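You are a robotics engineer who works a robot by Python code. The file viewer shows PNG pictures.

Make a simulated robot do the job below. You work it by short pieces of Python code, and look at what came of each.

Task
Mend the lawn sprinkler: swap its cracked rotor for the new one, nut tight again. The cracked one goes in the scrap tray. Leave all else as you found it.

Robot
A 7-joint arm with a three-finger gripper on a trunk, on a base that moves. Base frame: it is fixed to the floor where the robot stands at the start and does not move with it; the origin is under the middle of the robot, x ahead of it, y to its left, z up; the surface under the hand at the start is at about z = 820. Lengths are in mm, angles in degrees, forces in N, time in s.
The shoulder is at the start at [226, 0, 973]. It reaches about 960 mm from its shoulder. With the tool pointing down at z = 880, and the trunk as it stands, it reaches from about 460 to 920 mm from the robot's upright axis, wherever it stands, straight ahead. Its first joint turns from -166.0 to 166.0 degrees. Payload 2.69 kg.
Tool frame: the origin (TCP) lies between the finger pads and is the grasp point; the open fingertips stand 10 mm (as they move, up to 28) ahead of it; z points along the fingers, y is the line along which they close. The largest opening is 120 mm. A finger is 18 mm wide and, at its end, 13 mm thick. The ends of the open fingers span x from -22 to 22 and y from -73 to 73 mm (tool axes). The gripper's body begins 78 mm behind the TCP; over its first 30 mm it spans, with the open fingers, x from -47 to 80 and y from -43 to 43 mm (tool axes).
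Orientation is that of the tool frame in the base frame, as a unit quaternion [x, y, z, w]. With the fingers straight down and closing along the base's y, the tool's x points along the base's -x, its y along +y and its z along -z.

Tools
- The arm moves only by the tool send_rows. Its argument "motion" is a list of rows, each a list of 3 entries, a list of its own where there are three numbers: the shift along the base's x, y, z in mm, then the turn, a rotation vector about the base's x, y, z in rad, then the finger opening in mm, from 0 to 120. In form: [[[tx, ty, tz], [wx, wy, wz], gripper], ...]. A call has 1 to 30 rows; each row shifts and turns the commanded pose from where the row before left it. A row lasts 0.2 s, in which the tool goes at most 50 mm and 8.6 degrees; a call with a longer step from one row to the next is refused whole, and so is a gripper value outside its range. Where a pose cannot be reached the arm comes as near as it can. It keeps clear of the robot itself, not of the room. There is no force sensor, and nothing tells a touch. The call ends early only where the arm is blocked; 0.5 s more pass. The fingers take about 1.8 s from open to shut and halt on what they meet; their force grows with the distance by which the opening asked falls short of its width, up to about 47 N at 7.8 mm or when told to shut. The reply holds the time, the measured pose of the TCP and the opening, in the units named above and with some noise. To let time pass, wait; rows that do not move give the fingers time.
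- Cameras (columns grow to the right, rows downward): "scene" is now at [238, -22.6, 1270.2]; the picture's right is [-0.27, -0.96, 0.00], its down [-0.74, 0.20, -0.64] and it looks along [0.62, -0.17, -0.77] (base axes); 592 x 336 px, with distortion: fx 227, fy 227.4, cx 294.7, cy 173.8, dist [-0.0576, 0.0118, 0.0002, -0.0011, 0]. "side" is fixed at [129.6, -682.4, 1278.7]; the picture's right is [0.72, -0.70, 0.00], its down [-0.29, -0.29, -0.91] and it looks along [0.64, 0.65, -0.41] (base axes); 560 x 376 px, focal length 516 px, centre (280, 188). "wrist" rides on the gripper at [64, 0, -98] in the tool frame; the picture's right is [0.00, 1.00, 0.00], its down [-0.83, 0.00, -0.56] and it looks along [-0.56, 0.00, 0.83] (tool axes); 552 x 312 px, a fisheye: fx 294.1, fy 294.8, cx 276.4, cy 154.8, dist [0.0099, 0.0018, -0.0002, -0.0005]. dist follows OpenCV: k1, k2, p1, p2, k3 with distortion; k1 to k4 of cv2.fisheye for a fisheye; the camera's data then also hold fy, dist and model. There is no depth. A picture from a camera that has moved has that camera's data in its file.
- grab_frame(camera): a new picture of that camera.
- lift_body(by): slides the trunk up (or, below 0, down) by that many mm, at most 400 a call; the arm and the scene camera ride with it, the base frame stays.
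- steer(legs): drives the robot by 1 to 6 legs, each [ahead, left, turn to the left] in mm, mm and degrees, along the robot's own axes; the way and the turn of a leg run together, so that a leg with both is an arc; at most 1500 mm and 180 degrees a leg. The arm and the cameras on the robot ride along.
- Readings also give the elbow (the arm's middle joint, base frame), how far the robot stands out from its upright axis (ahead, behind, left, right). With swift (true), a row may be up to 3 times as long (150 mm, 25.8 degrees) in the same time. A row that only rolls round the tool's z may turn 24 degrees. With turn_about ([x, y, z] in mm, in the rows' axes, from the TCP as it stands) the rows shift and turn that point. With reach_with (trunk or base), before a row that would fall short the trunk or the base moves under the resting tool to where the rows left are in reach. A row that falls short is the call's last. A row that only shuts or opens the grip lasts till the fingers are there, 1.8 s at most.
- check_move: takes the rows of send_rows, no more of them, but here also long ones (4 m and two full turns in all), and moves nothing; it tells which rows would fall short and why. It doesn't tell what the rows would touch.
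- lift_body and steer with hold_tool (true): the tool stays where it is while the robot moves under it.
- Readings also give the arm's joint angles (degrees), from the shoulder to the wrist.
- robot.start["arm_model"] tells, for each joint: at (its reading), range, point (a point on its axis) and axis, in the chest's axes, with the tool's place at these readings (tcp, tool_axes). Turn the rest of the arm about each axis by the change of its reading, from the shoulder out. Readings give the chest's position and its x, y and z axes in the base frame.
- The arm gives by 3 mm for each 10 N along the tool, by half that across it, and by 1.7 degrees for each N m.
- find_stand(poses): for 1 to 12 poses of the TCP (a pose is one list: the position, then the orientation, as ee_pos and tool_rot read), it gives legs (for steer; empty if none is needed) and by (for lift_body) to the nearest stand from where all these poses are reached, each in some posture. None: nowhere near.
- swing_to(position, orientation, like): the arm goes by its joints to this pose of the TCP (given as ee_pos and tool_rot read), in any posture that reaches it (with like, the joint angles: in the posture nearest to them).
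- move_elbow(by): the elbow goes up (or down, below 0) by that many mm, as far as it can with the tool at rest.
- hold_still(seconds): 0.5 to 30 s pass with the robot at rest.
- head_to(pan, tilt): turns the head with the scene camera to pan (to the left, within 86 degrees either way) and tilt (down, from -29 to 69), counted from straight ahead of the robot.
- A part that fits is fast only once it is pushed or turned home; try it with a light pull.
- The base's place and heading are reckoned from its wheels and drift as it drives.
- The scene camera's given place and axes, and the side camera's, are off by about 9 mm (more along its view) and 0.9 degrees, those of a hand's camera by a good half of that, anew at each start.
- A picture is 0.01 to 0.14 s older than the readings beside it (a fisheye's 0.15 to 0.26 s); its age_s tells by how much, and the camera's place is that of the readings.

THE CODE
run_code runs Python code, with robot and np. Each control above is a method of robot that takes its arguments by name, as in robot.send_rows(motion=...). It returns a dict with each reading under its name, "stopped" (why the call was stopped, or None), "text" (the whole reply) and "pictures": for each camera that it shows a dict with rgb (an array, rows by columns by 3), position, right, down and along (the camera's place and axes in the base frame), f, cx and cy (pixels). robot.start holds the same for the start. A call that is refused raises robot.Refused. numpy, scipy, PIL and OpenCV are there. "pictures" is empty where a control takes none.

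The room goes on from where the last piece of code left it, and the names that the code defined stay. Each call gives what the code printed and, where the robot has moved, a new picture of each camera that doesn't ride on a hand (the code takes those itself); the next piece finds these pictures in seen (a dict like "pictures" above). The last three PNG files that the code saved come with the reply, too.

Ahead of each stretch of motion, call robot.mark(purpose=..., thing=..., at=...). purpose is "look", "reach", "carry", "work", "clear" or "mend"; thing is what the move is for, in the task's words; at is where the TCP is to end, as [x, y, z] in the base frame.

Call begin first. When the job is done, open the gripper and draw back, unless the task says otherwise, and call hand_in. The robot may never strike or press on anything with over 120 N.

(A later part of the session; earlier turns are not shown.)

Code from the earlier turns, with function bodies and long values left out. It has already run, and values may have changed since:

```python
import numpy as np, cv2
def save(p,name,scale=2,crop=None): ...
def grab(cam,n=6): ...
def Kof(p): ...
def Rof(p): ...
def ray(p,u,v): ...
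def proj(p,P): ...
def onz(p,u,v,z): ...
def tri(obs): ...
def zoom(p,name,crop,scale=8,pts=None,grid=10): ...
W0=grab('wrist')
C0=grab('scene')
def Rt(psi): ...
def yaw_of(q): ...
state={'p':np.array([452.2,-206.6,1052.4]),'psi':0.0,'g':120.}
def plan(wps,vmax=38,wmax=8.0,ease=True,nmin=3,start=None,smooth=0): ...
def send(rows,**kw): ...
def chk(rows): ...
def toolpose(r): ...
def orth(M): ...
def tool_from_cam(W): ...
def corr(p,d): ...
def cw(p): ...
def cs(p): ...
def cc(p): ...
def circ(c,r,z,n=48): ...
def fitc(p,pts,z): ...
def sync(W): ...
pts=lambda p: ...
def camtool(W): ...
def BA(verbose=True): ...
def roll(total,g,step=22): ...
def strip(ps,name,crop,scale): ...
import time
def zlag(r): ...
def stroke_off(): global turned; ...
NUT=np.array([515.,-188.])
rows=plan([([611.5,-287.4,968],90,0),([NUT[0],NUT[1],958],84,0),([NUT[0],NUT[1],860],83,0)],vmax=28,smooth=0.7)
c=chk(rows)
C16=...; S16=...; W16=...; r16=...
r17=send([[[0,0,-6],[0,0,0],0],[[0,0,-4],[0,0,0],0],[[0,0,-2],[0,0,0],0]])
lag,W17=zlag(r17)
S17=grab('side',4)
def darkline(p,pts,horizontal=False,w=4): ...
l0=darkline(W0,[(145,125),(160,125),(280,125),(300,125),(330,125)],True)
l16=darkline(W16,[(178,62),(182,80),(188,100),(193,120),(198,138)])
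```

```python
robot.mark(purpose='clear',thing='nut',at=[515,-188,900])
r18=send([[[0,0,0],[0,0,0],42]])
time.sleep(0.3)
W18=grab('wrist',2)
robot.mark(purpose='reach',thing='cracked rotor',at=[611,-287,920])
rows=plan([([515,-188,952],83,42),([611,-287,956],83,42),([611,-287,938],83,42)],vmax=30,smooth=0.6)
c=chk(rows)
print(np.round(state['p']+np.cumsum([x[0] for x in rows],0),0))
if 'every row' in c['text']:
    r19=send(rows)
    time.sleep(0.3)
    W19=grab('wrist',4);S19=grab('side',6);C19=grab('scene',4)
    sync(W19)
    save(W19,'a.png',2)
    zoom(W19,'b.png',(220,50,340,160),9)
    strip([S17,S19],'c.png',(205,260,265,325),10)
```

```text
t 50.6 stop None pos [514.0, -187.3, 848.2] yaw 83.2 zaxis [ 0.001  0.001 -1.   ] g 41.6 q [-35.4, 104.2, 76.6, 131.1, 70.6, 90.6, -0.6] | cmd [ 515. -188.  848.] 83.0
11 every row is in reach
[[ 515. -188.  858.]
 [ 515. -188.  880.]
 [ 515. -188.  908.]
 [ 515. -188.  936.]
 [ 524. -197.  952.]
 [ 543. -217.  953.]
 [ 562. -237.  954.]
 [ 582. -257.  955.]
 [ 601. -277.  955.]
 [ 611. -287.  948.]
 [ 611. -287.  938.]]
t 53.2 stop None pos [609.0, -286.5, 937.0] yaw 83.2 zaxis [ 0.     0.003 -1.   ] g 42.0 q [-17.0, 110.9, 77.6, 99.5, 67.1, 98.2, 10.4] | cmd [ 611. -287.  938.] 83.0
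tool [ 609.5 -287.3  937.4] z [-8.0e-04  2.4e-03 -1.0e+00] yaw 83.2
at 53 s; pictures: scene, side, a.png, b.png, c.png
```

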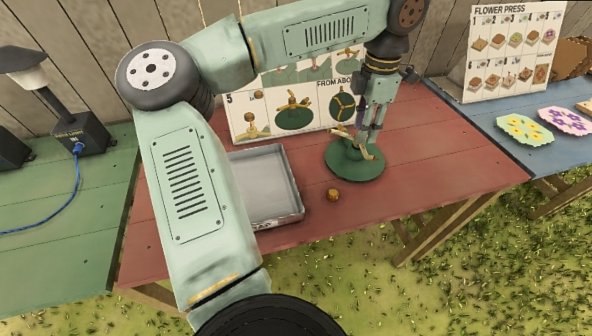

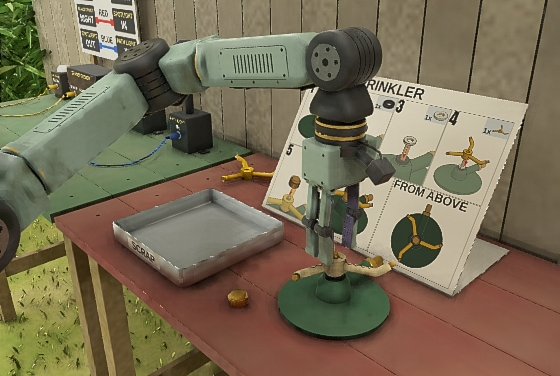

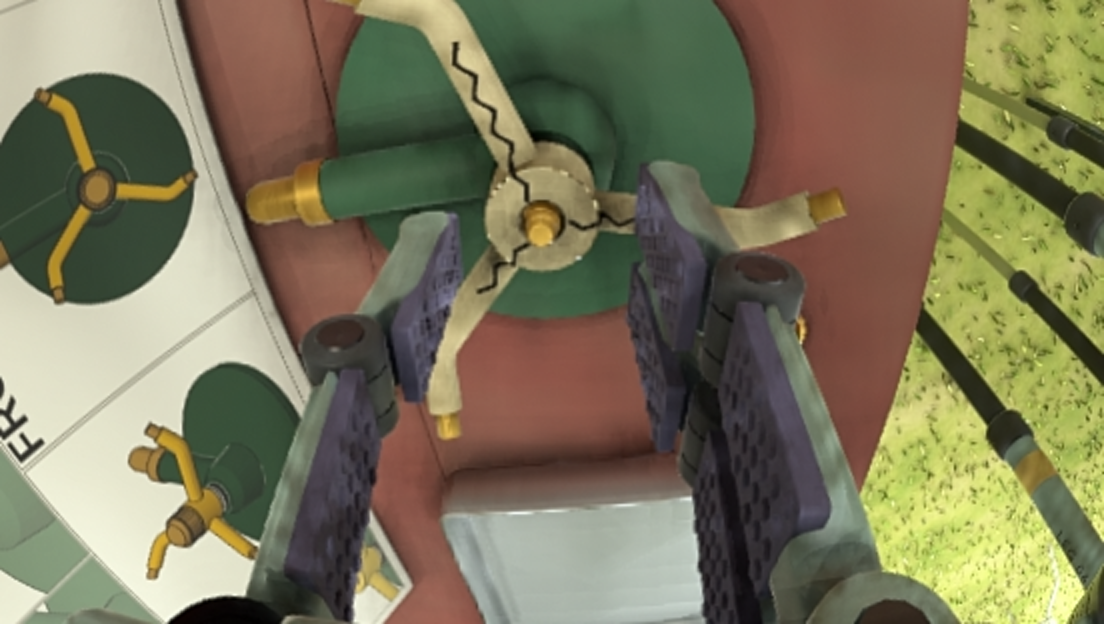

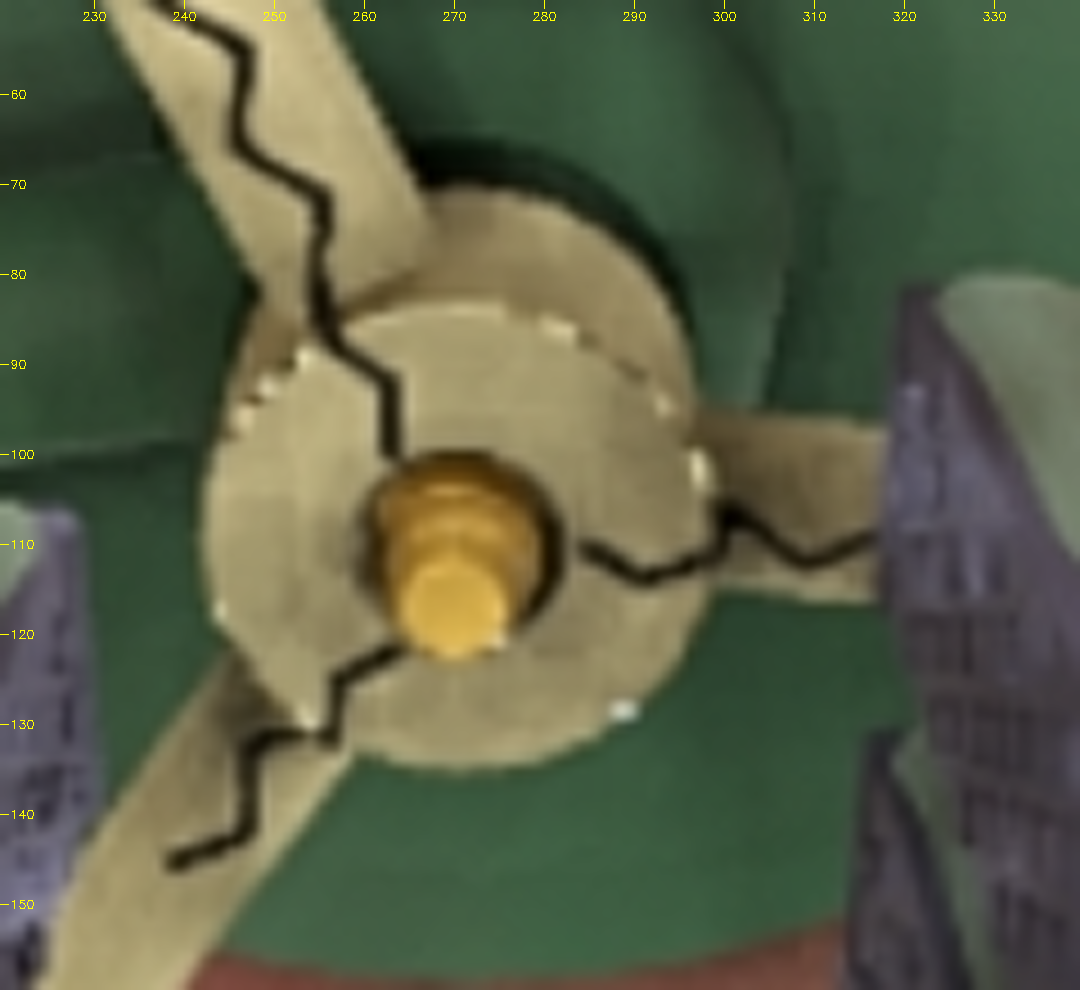

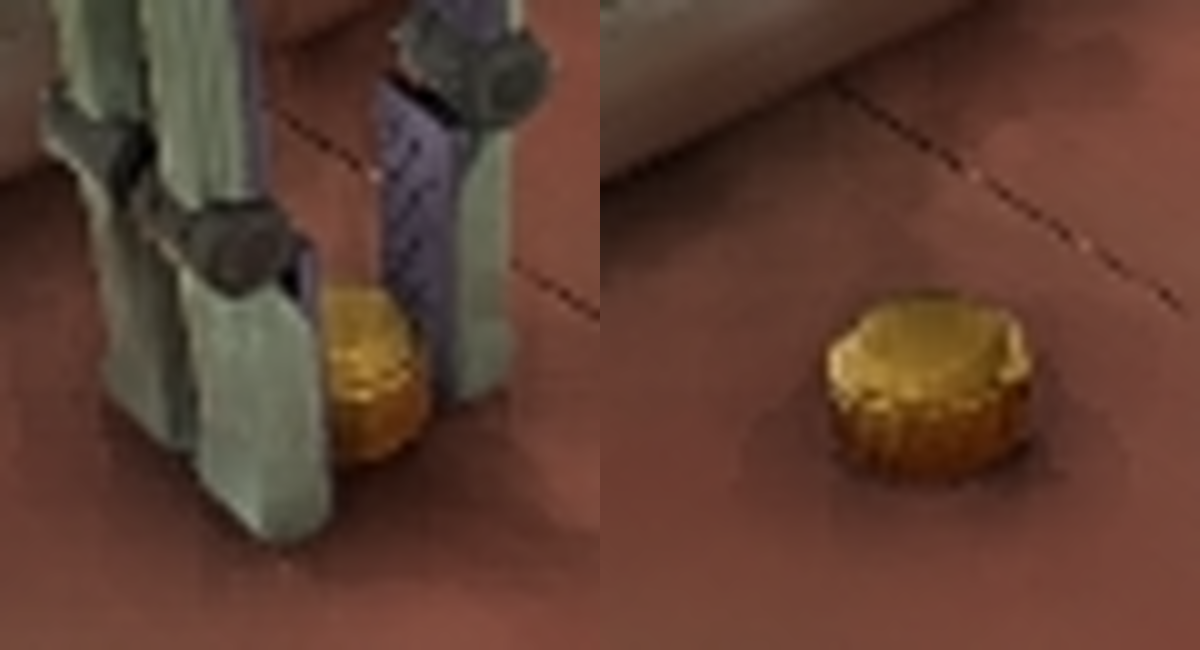

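```python
T=camtool(W19)
hubrim=[(241.8,108),(243.5,118),(254,130.5),(270,135),(289,129),(298,116),(299,105),(294,94.3),(281.5,85.3),(269,83),(253,88.7),(246,95.6)]
hole=[(259.5,110),(262,103),(270,99.5),(279,103),(282.2,110),(279,118)]
tip=[(263.8,117),(270,111.7),(276,117),(270,122.8)]
for z in (37,38,39,40,41): print(z,fitc(T,hubrim,z),fitc(T,hole,z),fitc(T,tip,z-6))
for u,v in ((413,102),(224,213)):
    P=onz(T,u,v,36); print(P.round(1),np.hypot(*(P[:2]-[0,-1.5])))
print(onz(T,315,106.5,49),onz(T,302,105.5,49))
print('nut on table',fitc(cs(S19),[(227.7,296.5),(238,301),(248.3,296)],831), onz(cs(S19),237.8,293.3,835), onz(cs(S17),237.8,293.3,835))
# spindle tip by side cam
for z in (902,904,906): print(z,onz(cs(S16),335,253,z))
```

```text
37 (array([ 3. , -1.5]), np.float64(14.5), np.float64(0.07)) (array([ 2.9, -1.3]), np.float64(5.9), np.float64(0.12)) (array([ 1.9, -1.7]), np.float64(3.0), np.float64(0.02))
38 (array([ 2.5, -1.5]), np.float64(14.6), np.float64(0.07)) (array([ 2.4, -1.3]), np.float64(5.9), np.float64(0.12)) (array([ 1.4, -1.7]), np.float64(3.0), np.float64(0.02))
39 (array([ 2. , -1.5]), np.float64(14.7), np.float64(0.07)) (array([ 1.9, -1.4]), np.float64(6.0), np.float64(0.12)) (array([ 0.9, -1.7]), np.float64(3.1), np.float64(0.02))
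40 (array([ 1.6, -1.6]), np.float64(14.8), np.float64(0.07)) (array([ 1.5, -1.4]), np.float64(6.0), np.float64(0.12)) (array([ 0.4, -1.7]), np.float64(3.1), np.float64(0.02))
41 (array([ 1.1, -1.6]), np.float64(15.0), np.float64(0.08)) (array([ 1. , -1.4]), np.float64(6.0), np.float64(0.12)) (array([-0.1, -1.8]), np.float64(3.1), np.float64(0.02))
[10.3 73.7 36. ] 75.93448775711029
[-68.8 -32.1  36. ] 75.30581686783549
[-0.16089931 22.76454895 49.        ] [ 0.32192249 15.55055208 49.        ]
nut on table (array([ 515.6, -188. ]), np.float64(15.4), np.float64(0.0)) [ 513.76226268 -189.65976749  835.        ] [ 513.76226268 -189.65976749  835.        ]
902 [ 613.12774261 -285.39582063  902.        ]
904 [ 610.56109746 -287.50943139  904.        ]
906 [ 607.9944523  -289.62304216  906.        ]
at 53 s; pictures: none, as the robot has not moved
```

```python
state['p']=np.array([609.3,-286.9,937.2])
rows=plan([([610.7,-288.0,919.7],76.5,37)],vmax=10,nmin=4)+[[[0,0,0],[0,0,0],0]]
r20=send(rows)
time.sleep(0.3)
W20=grab('wrist',4);S20=grab('side',6)
sync(W20)
zoom(W20,'b.png',(190,60,370,230),6)
strip([S16,S20],'c.png',(305,230,365,295),10)
```

```text
t 55.3 stop None pos [611.7, -289.7, 920.6] yaw 76.4 zaxis [-0.002  0.003 -1.   ] g 29.0 q [-16.5, 109.0, 78.4, 100.0, 68.9, 97.8, 16.8] | cmd [ 610.7 -288.   919.7] 76.5
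tool [ 611.9 -288.   920.9] z [-0.0033  0.0042 -1.    ] yaw 76.3
at 55 s; pictures: scene, side, b.png, c.png
```

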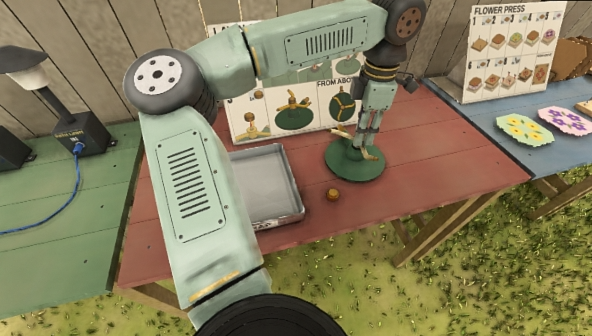

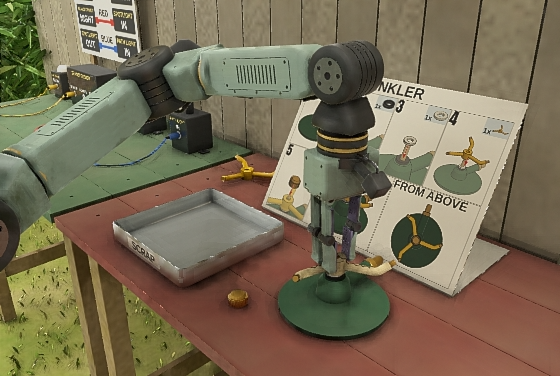

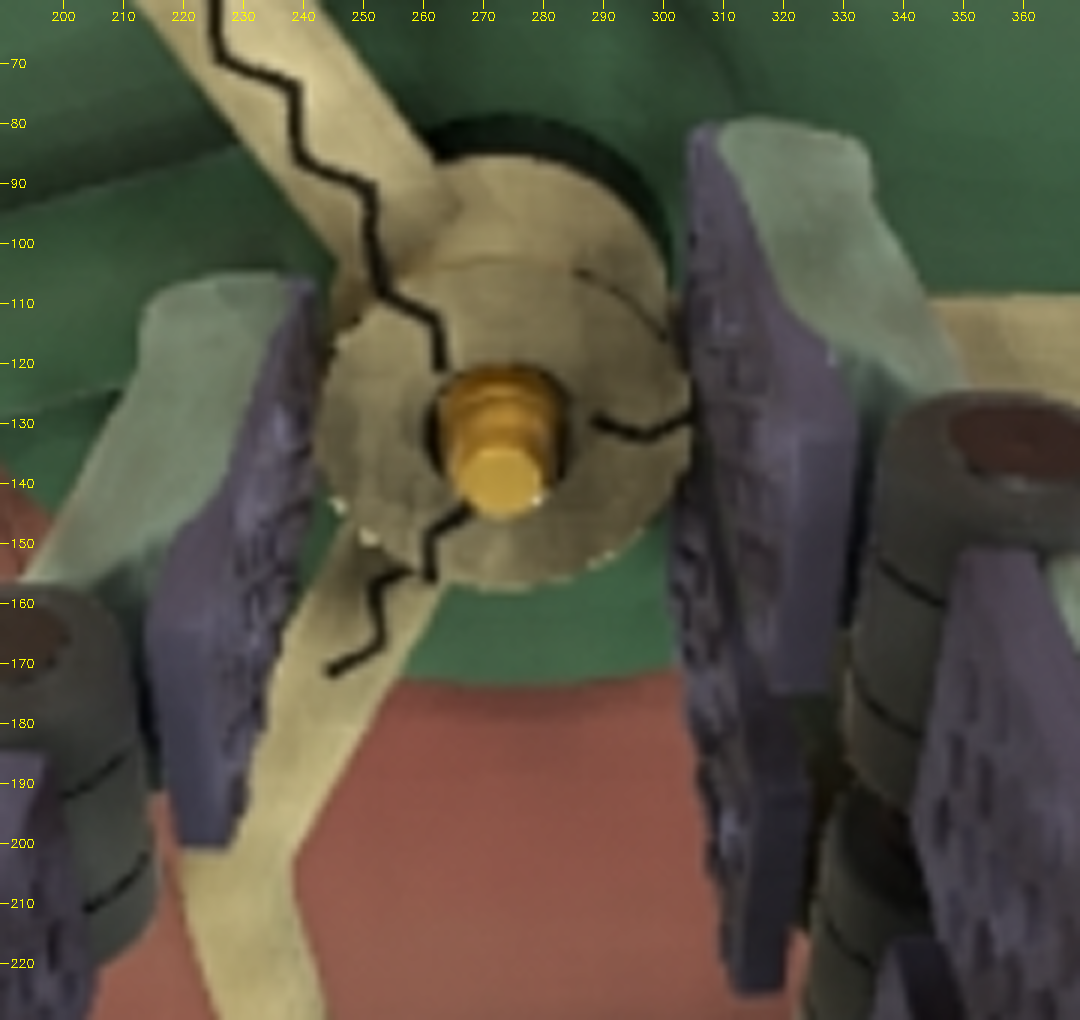

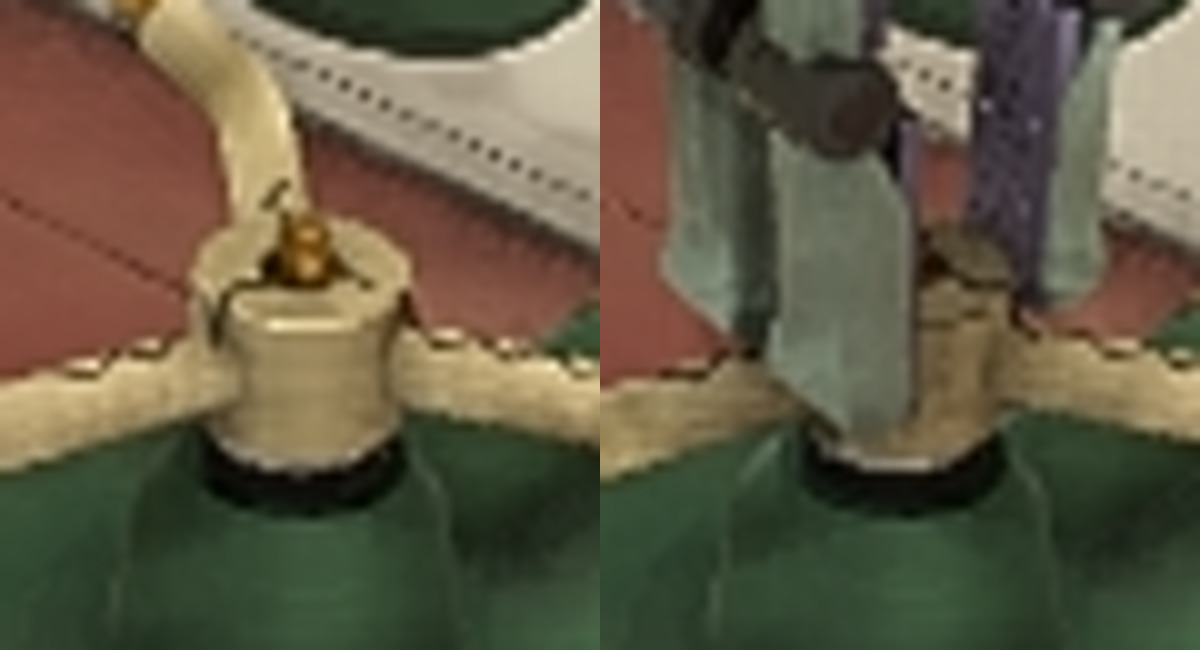

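```python
robot.mark(purpose='carry',thing='cracked rotor',at=[580,0,868])
rows=[[[0,0,d],[0,0,0],0] for d in (3,7,10,12,12,6)]
r21=send(rows)
time.sleep(0.3)
W21=grab('wrist',4);S21=grab('side',6)
sync(W21)
zoom(W21,'b.png',(190,20,370,200),6)
zoom(S21,'c.png',(295,205,375,295),12)
```

```text
t 56.9 stop None pos [611.1, -287.7, 968.1] yaw 76.4 zaxis [ 0.001  0.006 -1.   ] g 29.0 q [-16.0, 112.5, 74.9, 96.0, 65.5, 101.7, 18.0] | cmd [ 610.7 -288.   969.7] 76.5
tool [ 609.7 -288.4  970.7] z [-0.0022  0.003  -1.    ] yaw 76.4
at 57 s; pictures: scene, side, b.png, c.png
```

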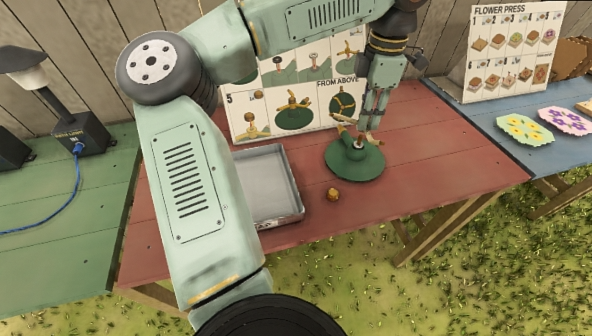

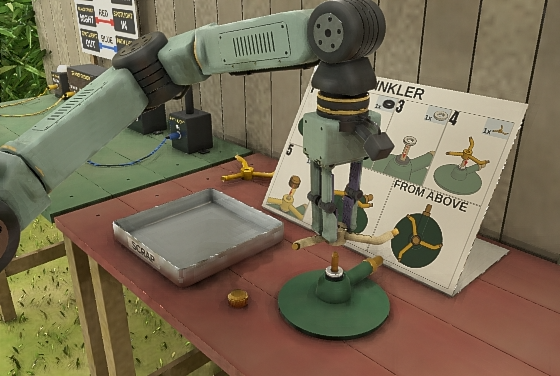

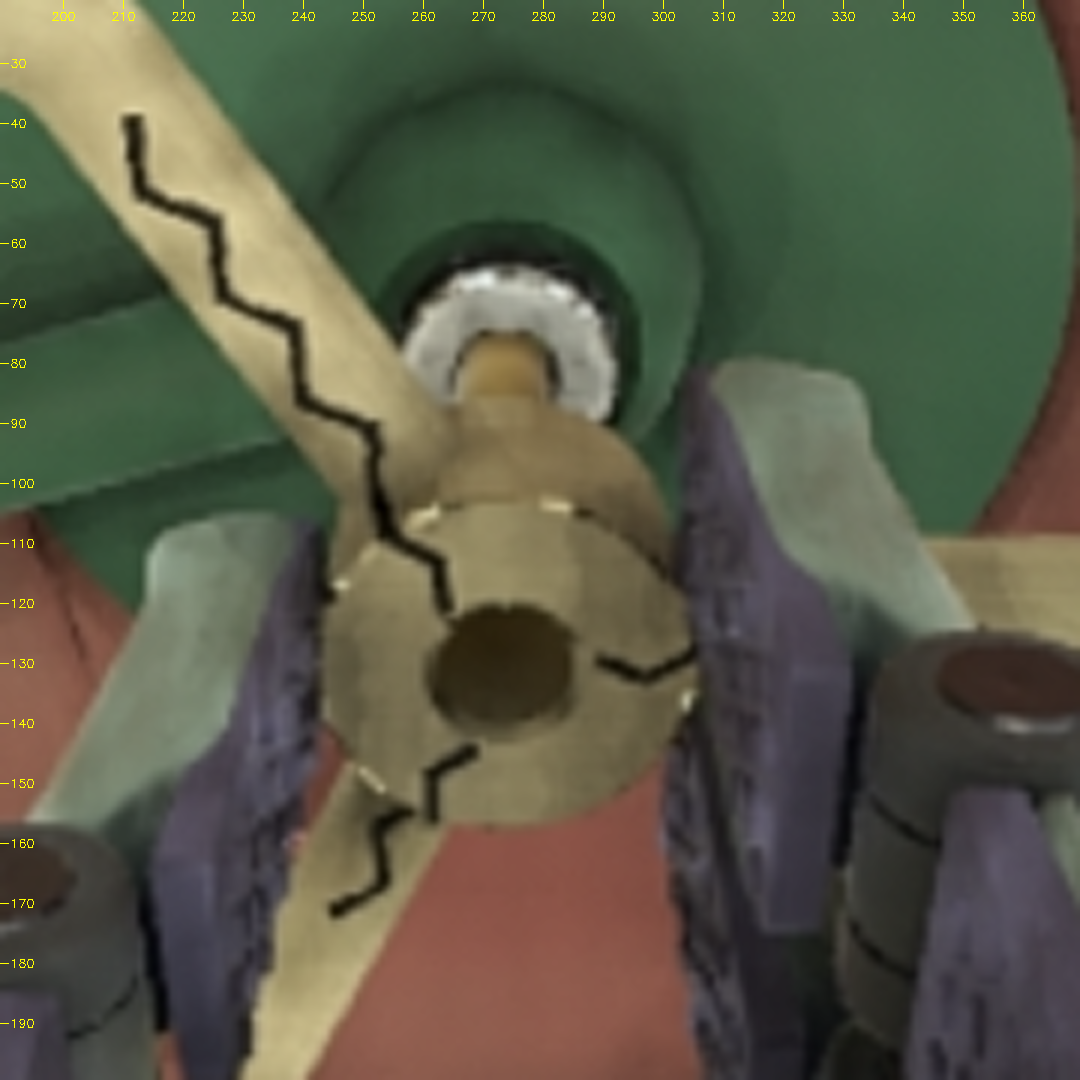

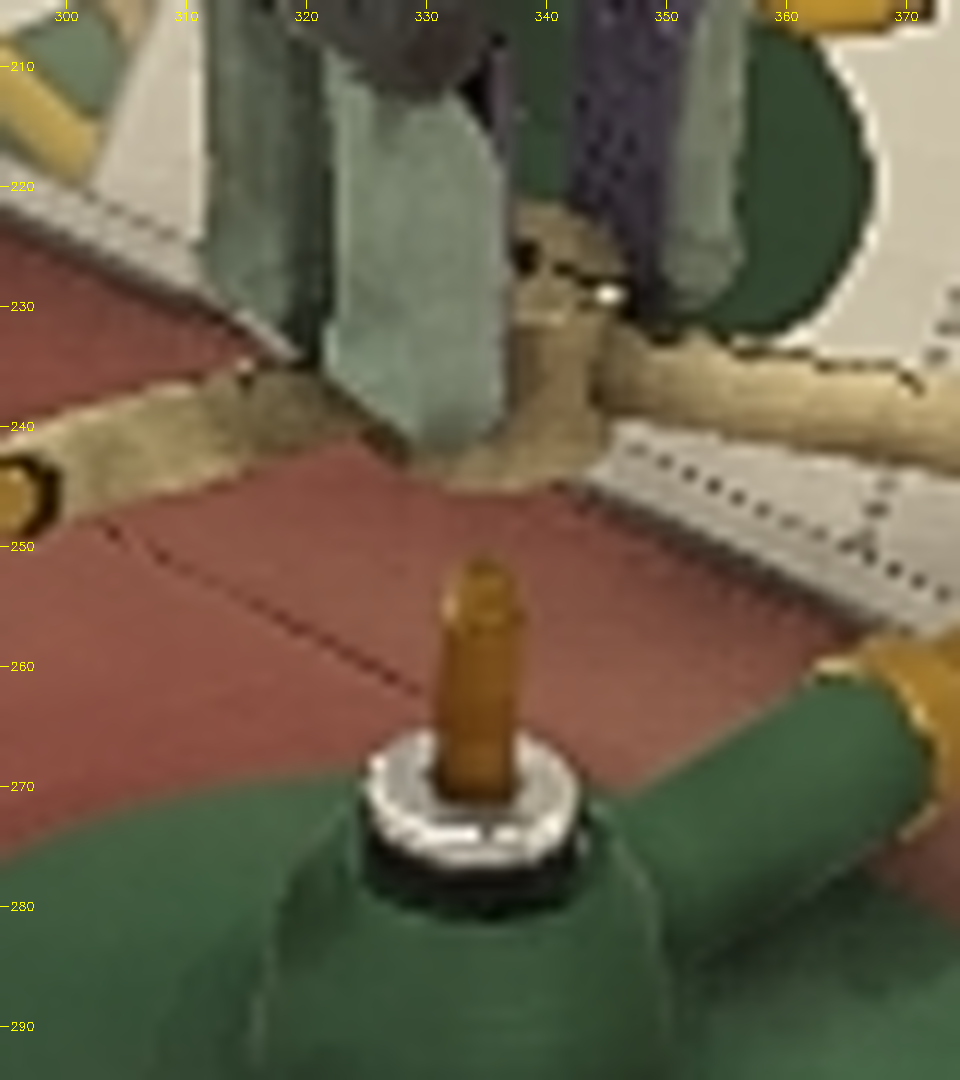

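```python
Sc=cs(S21)
for z in (874,876,878): print('washer',z,onz(Sc,333.8,270,z).round(1))
cor=np.array([onz(Sc,u,v,854) for u,v in ((180.5,269.5),(282.5,222.5),(210.5,188),(112.5,222))]); print(cor.round(1),cor.mean(0))
cor=np.array([onz(cc(C16),u,v,854) for u,v in ((303,211.5),(280.5,143),(197,158),(197,235))]); print(cor.round(1),cor.mean(0))
print('floor corner',[onz(Sc,211,201,z).round(1) for z in (818,821,824)])
for z in (839,841,843): print('new hub',onz(Sc,246.3,168.8,z).round(1))
zoom(C16,'a.png',(160,125,320,245),7)
print(robot.find_stand(poses=[[820,155,863]+Rt(-40).as_quat().tolist(),[820,155,950]+Rt(-40).as_quat().tolist()])['text'])
```

```text
washer 874 [ 612.8 -284.8  874. ]
washer 876 [ 610.4 -286.8  876. ]
washer 878 [ 608.  -288.7  878. ]
[[ 474.2 -104.7  854. ]
 [ 686.9 -103.4  854. ]
 [ 686.4  105.6  854. ]
 [ 474.   107.9  854. ]] [580.39204796   1.34727596 854.        ]
[[ 472.7 -104.6  854. ]
 [ 684.9 -105.   854. ]
 [ 687.8  109.2  854. ]
 [ 475.7  108.1  854. ]] [580.28037373   1.91435798 854.        ]
floor corner [array([694.4, 118.2, 818. ]), array([690.7, 113. , 821. ]), array([687. , 107.8, 824. ])]
new hub [829.3 163.2 839. ]
new hub [826.1 159.4 841. ]
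new hub [822.9 155.5 843. ]
legs: [[75.0, 0.0, 0.0]]
by: 0.0
at 57 s; pictures: scene, side, a.png
```

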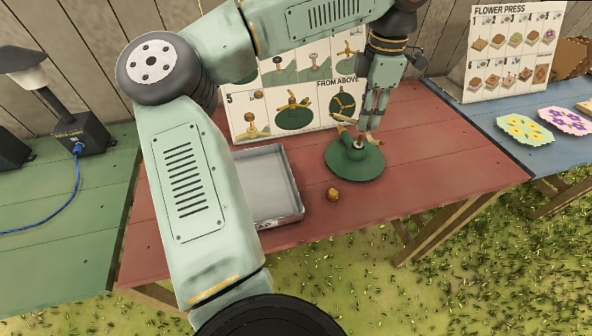

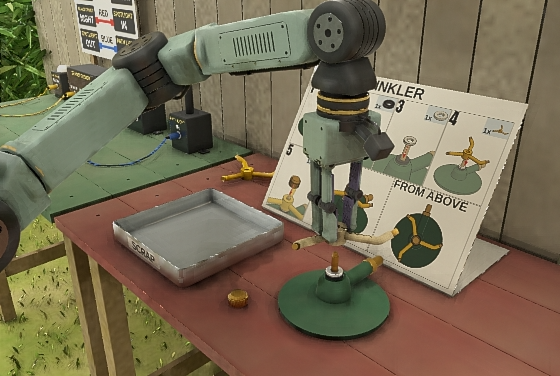

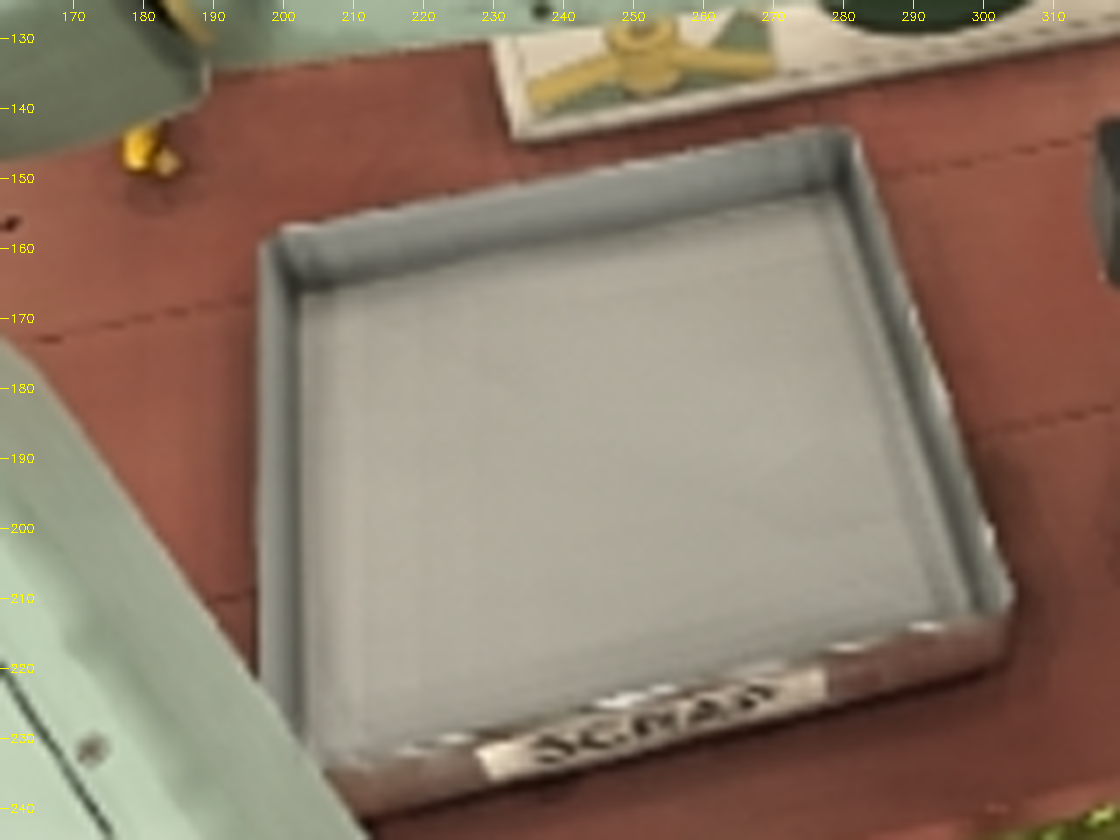

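```python
print('lamp',tri([(cs(S16),185,47),(cc(C16),17,57)]), 'lamp box',tri([(cs(S16),195,116),(cc(C16),68,122)]))
print('elbow',r21['elbow'],r16['elbow'], r21['trunk travel left (down, up)'], r21['robot x, y, heading'])
def longrows(wps):
    p=state['p'].copy();a=state['psi'];rows=[]
    for q,b in wps:
        rows.append([list(map(float,np.array(q)-p)),[0,0,float(np.radians(b-a))],0]); p=np.array(q,float);a=b
    return rows
for yaw in (-40,-20,80):
    print(yaw); chk(longrows([([580,0,960],20),([580,0,867],10),([580,0,930],5),([824,157,930],yaw),([824,157,863],yaw),([824,157,930],yaw),([640,0,970],yaw),([611,-287,970],yaw),([611,-287,920],yaw)]))
```

```text
lamp (array([ 853.4,  410.4, 1079.7]), [1.4, 1.4]) lamp box (array([904.8, 466.3, 885. ]), [1.0, 1.0])
elbow [556.0, 56.5, 1119.4] [526.5, 174.1, 1071.0] [-550.0, 63.0] [1.6, 0.3, -0.0]
-40
9 would fall short: row 4, 5, 6, 7 (row 4: joint 6, 7 at its end (1 is at the shoulder); short by 85.0 mm and 14.0 degrees; another posture of the arm reaches the last pose; with reach_with the robot looks for a place from which the rows are in reach)
-20
9 would fall short: row 4, 5, 6 (row 4: joint 6, 7 at its end (1 is at the shoulder); short by 34.0 mm and 3.0 degrees; another posture of the arm reaches the last pose; with reach_with the robot looks for a place from which the rows are in reach)
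80
9 every row is in reach
at 57 s; pictures: scene, side
```

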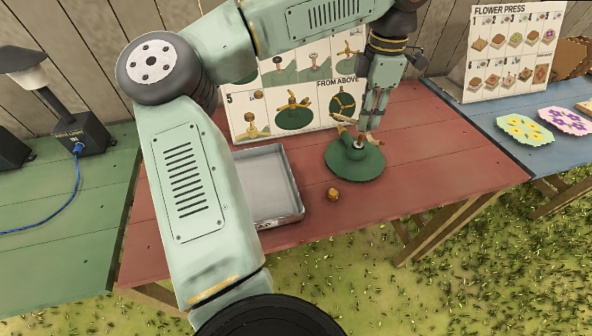

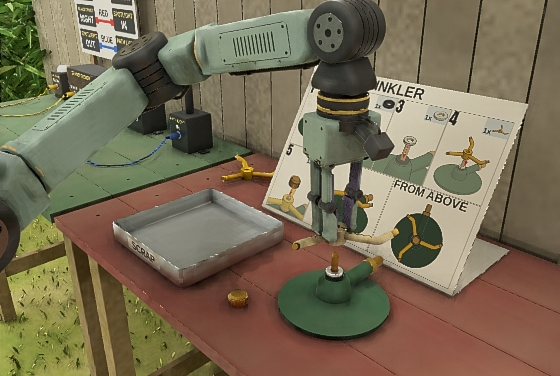

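```python
rows=plan([([581,1.5,965],78,0),([581,1.5,874],78,0)],vmax=36,smooth=1.0)+[[[0,0,-5],[0,0,0],0],[[0,0,-2.5],[0,0,0],0]]
c=chk(rows)
print(np.round(state['p']+np.cumsum([x[0] for x in rows],0),0))
if 'every row' in c['text']:
    robot.mark(purpose='carry',thing='cracked rotor',at=[581,1.5,867])
    r22=send(rows)
    lag,W22=zlag(r22); sync(W22); print(r22['elbow'])
    S22=grab('side',6);C22=grab('scene',4)
    save(W22,'a.png',2)
    zoom(S22,'b.png',(100,110,300,300),6)
```

```text
15 every row is in reach
[[ 609. -276.  970.]
 [ 607. -249.  969.]
 [ 603. -216.  969.]
 [ 600. -182.  968.]
 [ 596. -148.  967.]
 [ 593. -115.  967.]
 [ 589.  -81.  966.]
 [ 586.  -48.  966.]
 [ 583.  -17.  962.]
 [ 581.   -1.  944.]
 [ 581.    1.  913.]
 [ 581.    1.  886.]
 [ 581.    1.  874.]
 [ 581.    1.  869.]
 [ 581.    1.  866.]]
t 60.1 stop None pos [582.1, 1.2, 866.4] yaw 77.8 zaxis [ 0.     0.003 -1.   ] g 29.0 q [-67.0, 102.9, 73.8, 128.1, 69.9, 94.4, 38.4] | cmd [581.    1.5 866.5] 78.0
turned 1476 z 867.5 lag -1.0
tool [581.7   2.1 868.6] z [ 1.5e-03 -5.0e-04 -1.0e+00] yaw 77.9
[394.1, 309.0, 1062.0]
at 60 s; pictures: scene, side, a.png, b.png
```

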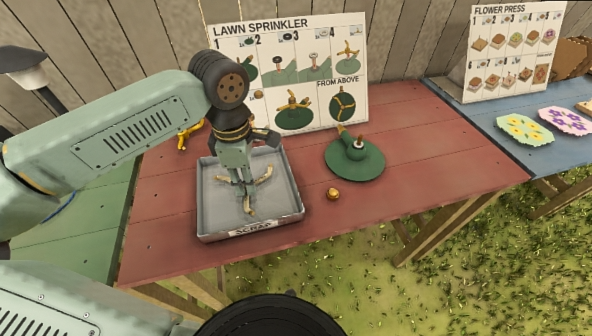

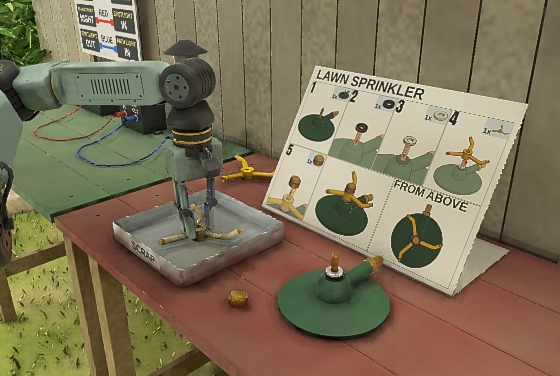

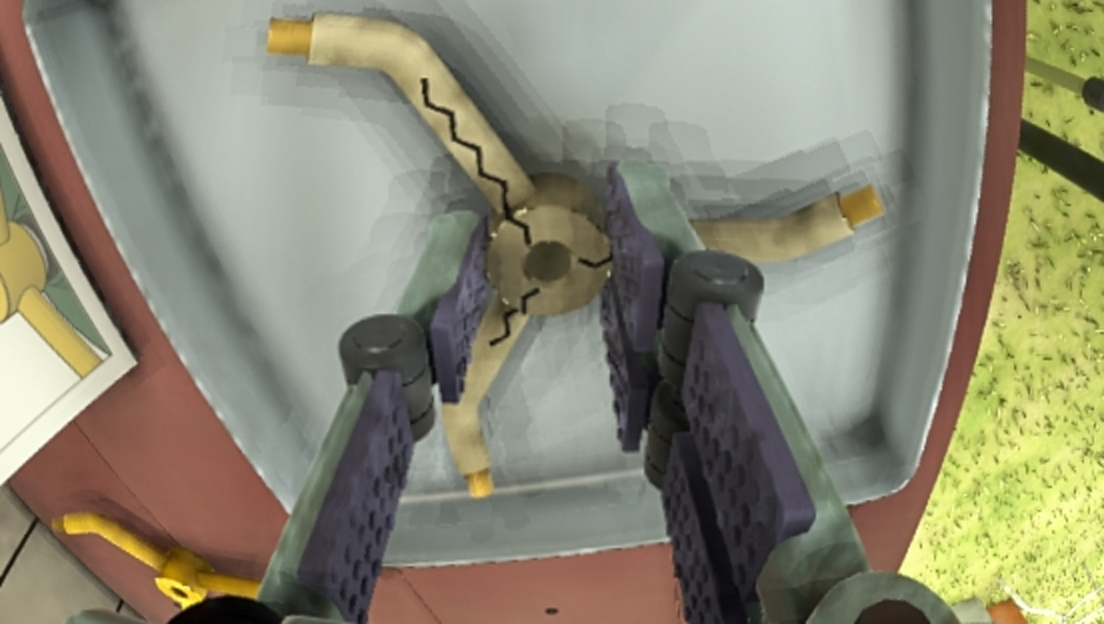

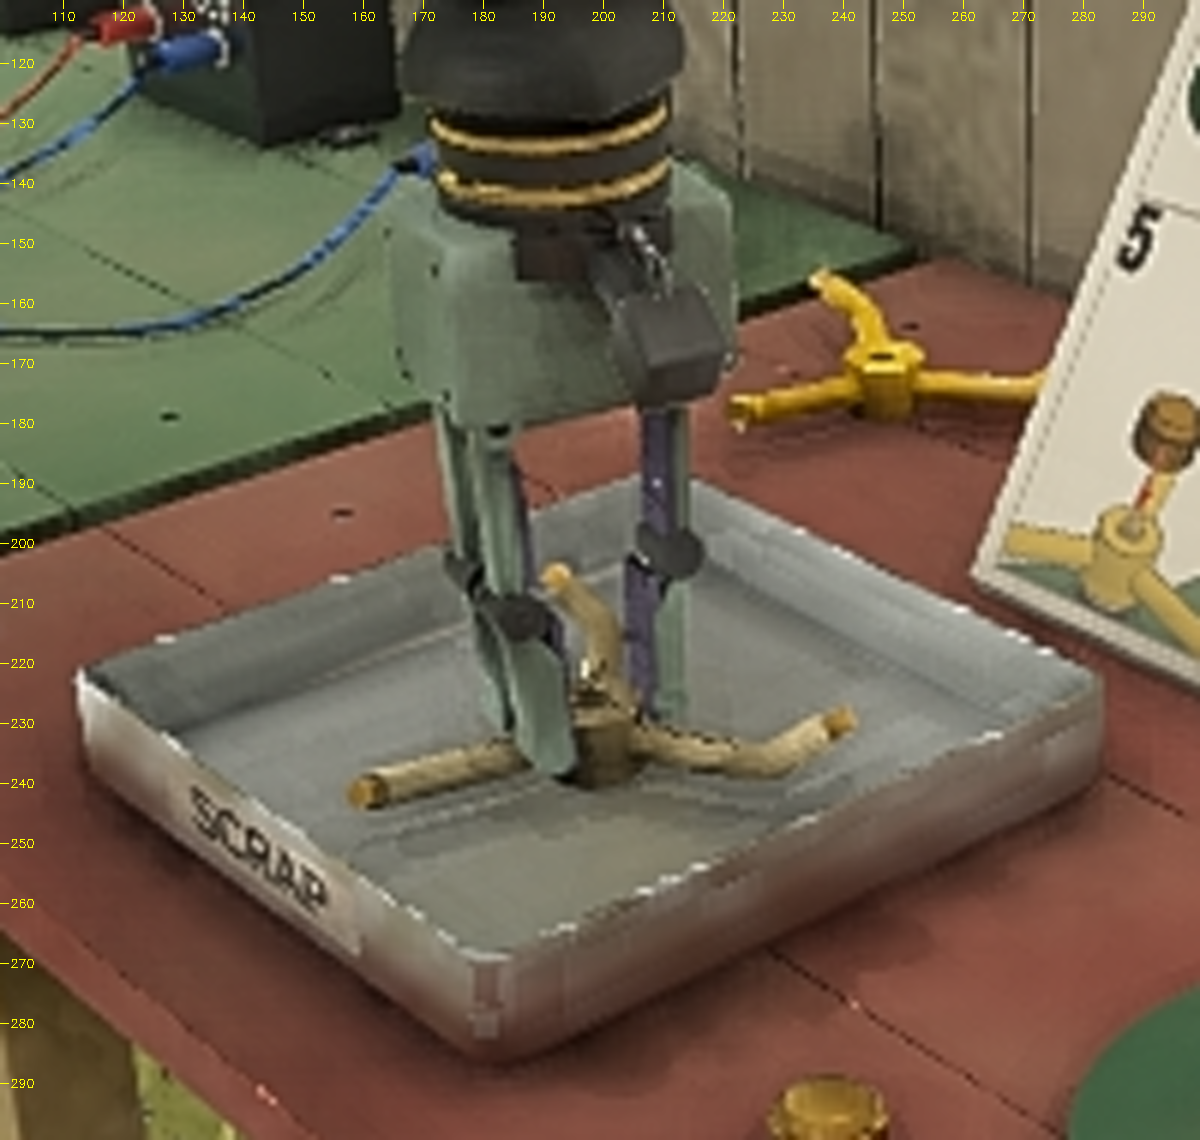

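```python
zoom(W22,'a.png',(15,245,145,312),9)
zoom(C22,'b.png',(165,105,225,160),16)
Sc=cs(S22)
print('card TL',tri([(Sc,315.3,65.7),(cc(C22),207,24.5)]),'card BL',tri([(Sc,261.5,206),(cc(C22),233,144),(cw(W22),68,182)]))
# camera housing corners, by side + scene
print(tri([(Sc,214,171),(cc(C22),275,141)]))
```

```text
card TL (array([ 894.7,   16.9, 1082.6]), [0.4, 0.4]) card BL (array([747.8,  21.3, 823.1]), [1.1, 1.7, 2.0])
(array([566.8, -74.2, 975.2]), [2.2, 2.2])
at 60 s; pictures: a.png, b.png
```

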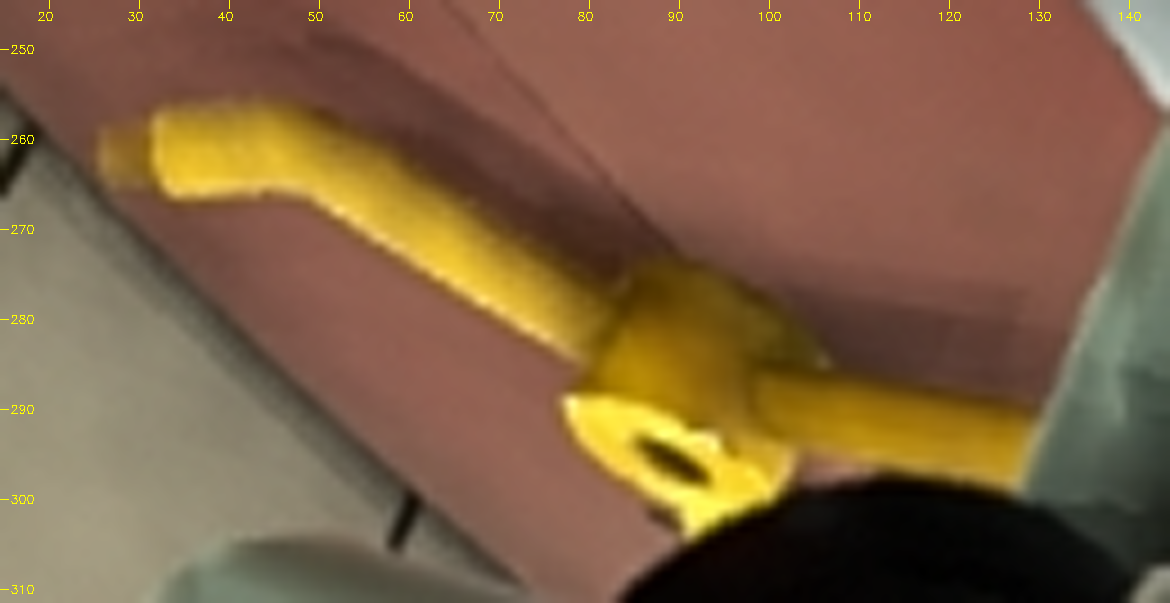

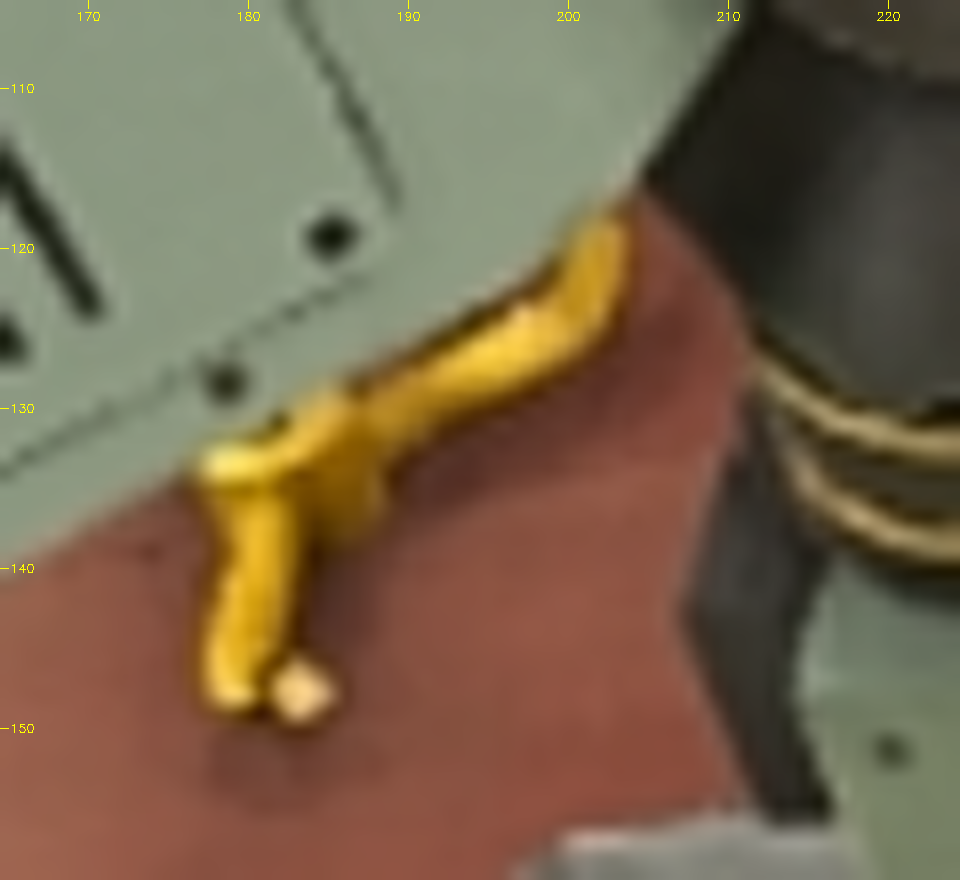

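```python
print('hub',tri([(Sc,246.3,168.8),(cw(W22),89.2,295.6),(cc(C22),181.3,130.7)]))
for z in (840,842,844): print(z,onz(cw(W22),89.2,295.6,z).round(1),onz(Sc,246.3,168.8,z).round(1),onz(cc(C22),181.3,130.7,z).round(1))
n1=tri([(cw(W22),28.7,262),(cw(W0),423.8,268.5),(cc(C0),201.7,118)]);n2=tri([(Sc,222.5,177.3),(cc(C22),183,147.6)]);print(n1,n2)
```

```text
hub (array([826.5, 160.6, 840.4]), [0.5, 1.7, 1.2])
840 [824.3 160.6 840. ] [827.7 161.3 840. ] [828.9 160.6 840. ]
842 [820.3 157.1 842. ] [824.5 157.5 842. ] [826.1 159.7 842. ]
844 [816.2 153.5 844. ] [821.3 153.6 844. ] [823.4 158.8 844. ]
(array([872.4, 101.1, 842.2]), [1.5, 1.0, 0.5]) (array([750.4, 150.5, 844. ]), [1.3, 1.3])
at 60 s; pictures: none, as the robot has not moved
```

```python
rows=plan([([581,1.5,925],78,42),([826.5,160.6,922],84,42),([826.5,160.6,882],84.3,42)],vmax=34,smooth=0.8,start={**state,'g':42})
c=chk(rows)
print(np.round(state['p']+np.cumsum([x[0] for x in rows],0),0))
if 'every row' in c['text']:
    robot.mark(purpose='clear',thing='cracked rotor',at=[581,1.5,915])
    send([[[0,0,0],[0,0,0],42]])
    robot.mark(purpose='reach',thing='new rotor',at=[826.5,160.6,863])
    r23=send(rows); print(r23['elbow'])
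    time.sleep(0.3)
    W23=grab('wrist',4);S23=grab('side',6)
    sync(W23)
    save(W23,'a.png',2)
    zoom(W23,'b.png',(220,50,340,160),9)
```

```text
14 every row is in reach
[[581.   1. 878.]
 [581.   2. 903.]
 [592.   9. 922.]
 [616.  24. 925.]
 [643.  41. 924.]
 [669.  59. 924.]
 [696.  76. 924.]
 [723.  93. 923.]
 [749. 111. 923.]
 [776. 128. 923.]
 [803. 145. 922.]
 [822. 158. 913.]
 [826. 161. 893.]
 [826. 161. 882.]]
t 60.8 stop None pos [582.0, 1.2, 866.3] yaw 77.8 zaxis [ 0.     0.003 -1.   ] g 41.6 q [-67.0, 102.9, 73.8, 128.1, 69.9, 94.4, 38.4] | cmd [581.    1.5 866.5] 78.0
t 64.0 stop None pos [827.9, 159.7, 884.1] yaw 84.0 zaxis [ 0.006  0.003 -1.   ] g 41.6 q [-49.0, 101.8, 83.7, 66.8, 81.7, 100.3, 76.7] | cmd [826.5 160.6 882. ] 84.3
[482.2, 243.4, 1049.5]
tool [828.8 159.6 883.9] z [ 0.0033  0.0032 -1.    ] yaw 84.2
at 64 s; pictures: scene, side, a.png, b.png
```

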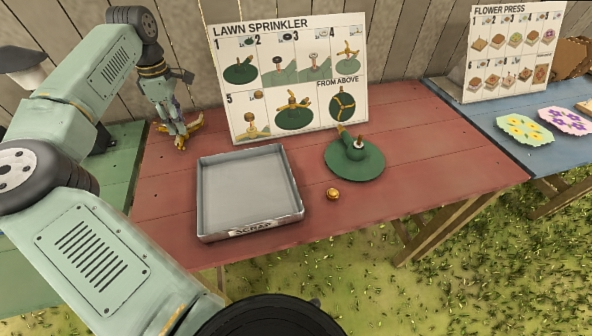

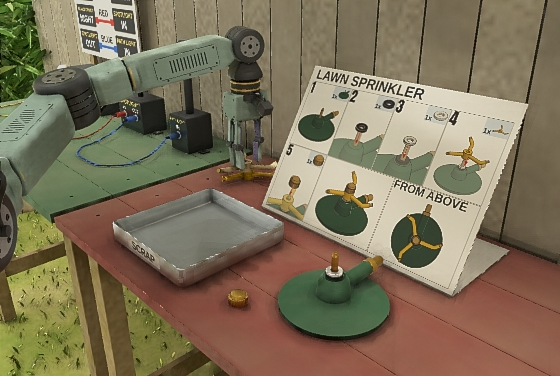

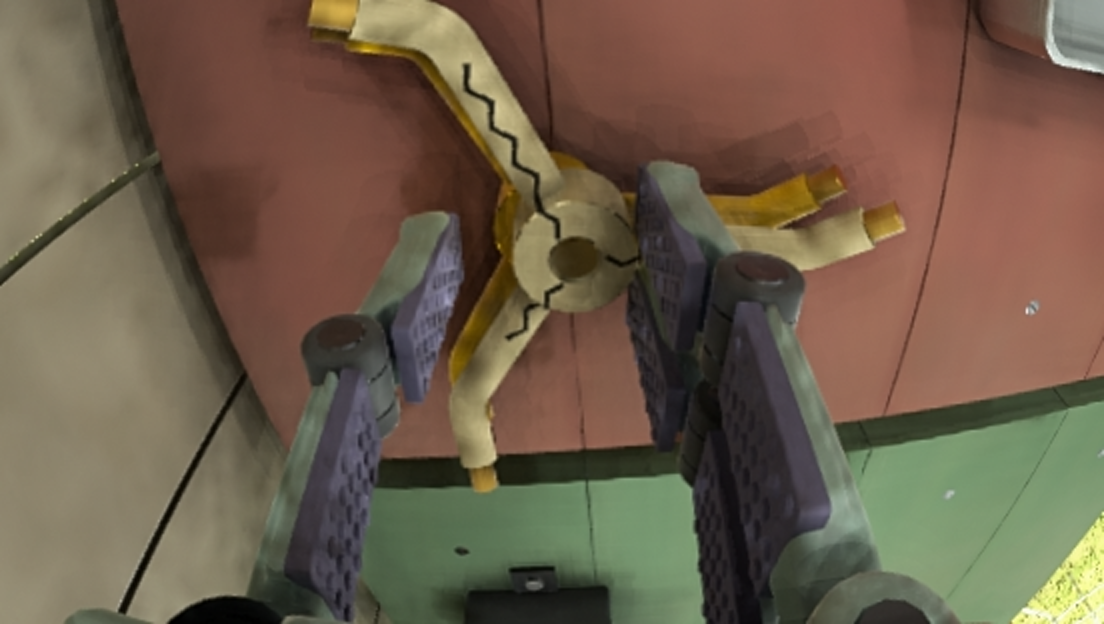

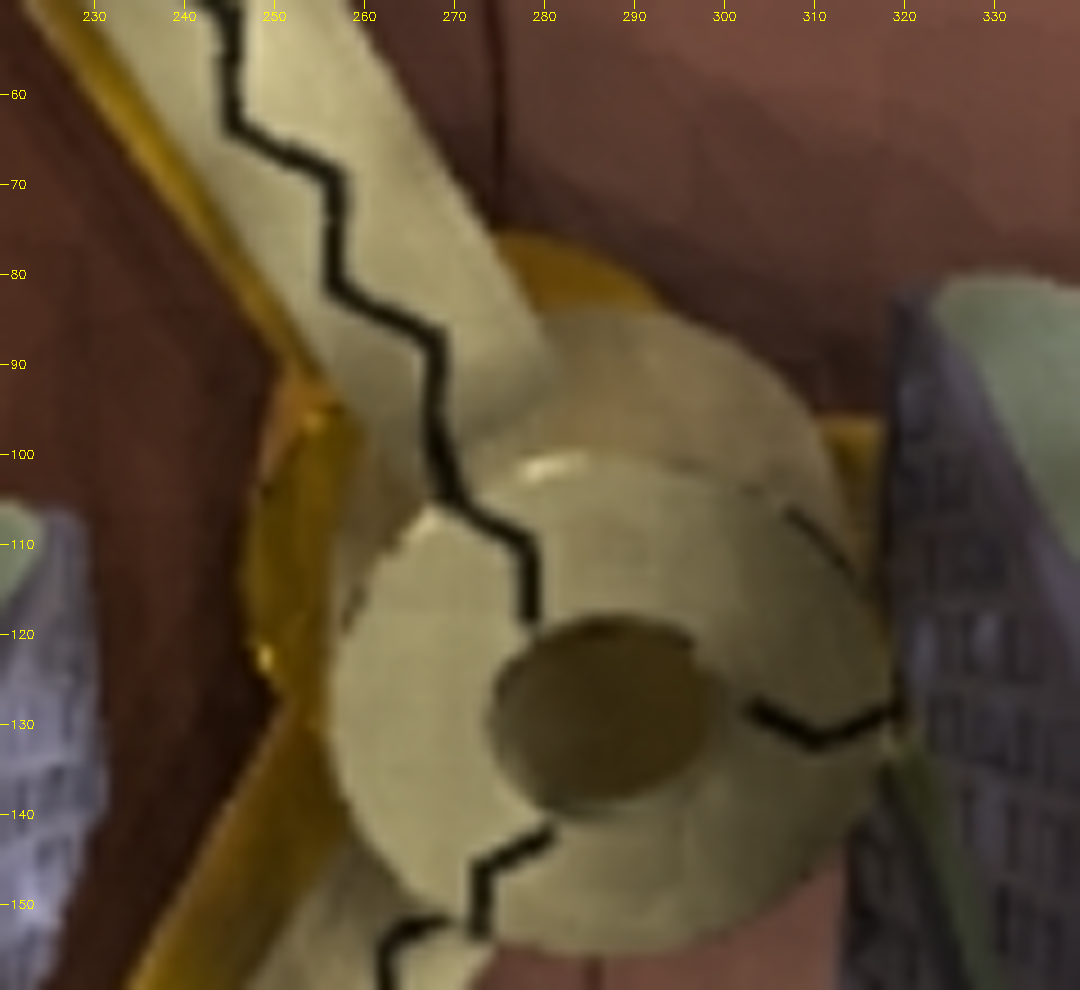

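```python
T=camtool(W23)
def arm_pts(W,name,crop): zoom(W,name,crop,5)
zoom(W22,'a.png',(120,0,460,260),3,grid=20)
zoom(W23,'b.png',(130,0,470,260),3,grid=20)
zoom(S23,'c.png',(210,135,285,195),14)
rim23=[(256,129),(259,142),(271,153),(287,155.5),(303,152),(314,144),(319,129),(314.5,114),(306,105.5),(288,99.7),(268,106),(258,118)]
rim21=[(243,131),(251,149),(274,157),(294,151),(304,137),(302,118),(287,105),(274,102.5),(259,105),(246,117)]
for z in (22,23,24,25,26): print(z,fitc(T,rim23,z),fitc(T,rim21,z))
```

```text
22 (array([0. , 6.6]), np.float64(14.9), np.float64(0.21)) (array([-0.8,  0.3]), np.float64(14.7), np.float64(0.13))
23 (array([-0.5,  6.6]), np.float64(15.0), np.float64(0.21)) (array([-1.4,  0.3]), np.float64(14.8), np.float64(0.13))
24 (array([-1.1,  6.7]), np.float64(15.1), np.float64(0.22)) (array([-1.9,  0.3]), np.float64(14.9), np.float64(0.13))
25 (array([-1.6,  6.7]), np.float64(15.2), np.float64(0.22)) (array([-2.5,  0.2]), np.float64(15.0), np.float64(0.14))
26 (array([-2.2,  6.8]), np.float64(15.4), np.float64(0.22)) (array([-3.1,  0.2]), np.float64(15.2), np.float64(0.14))
at 64 s; pictures: a.png, b.png, c.png
```

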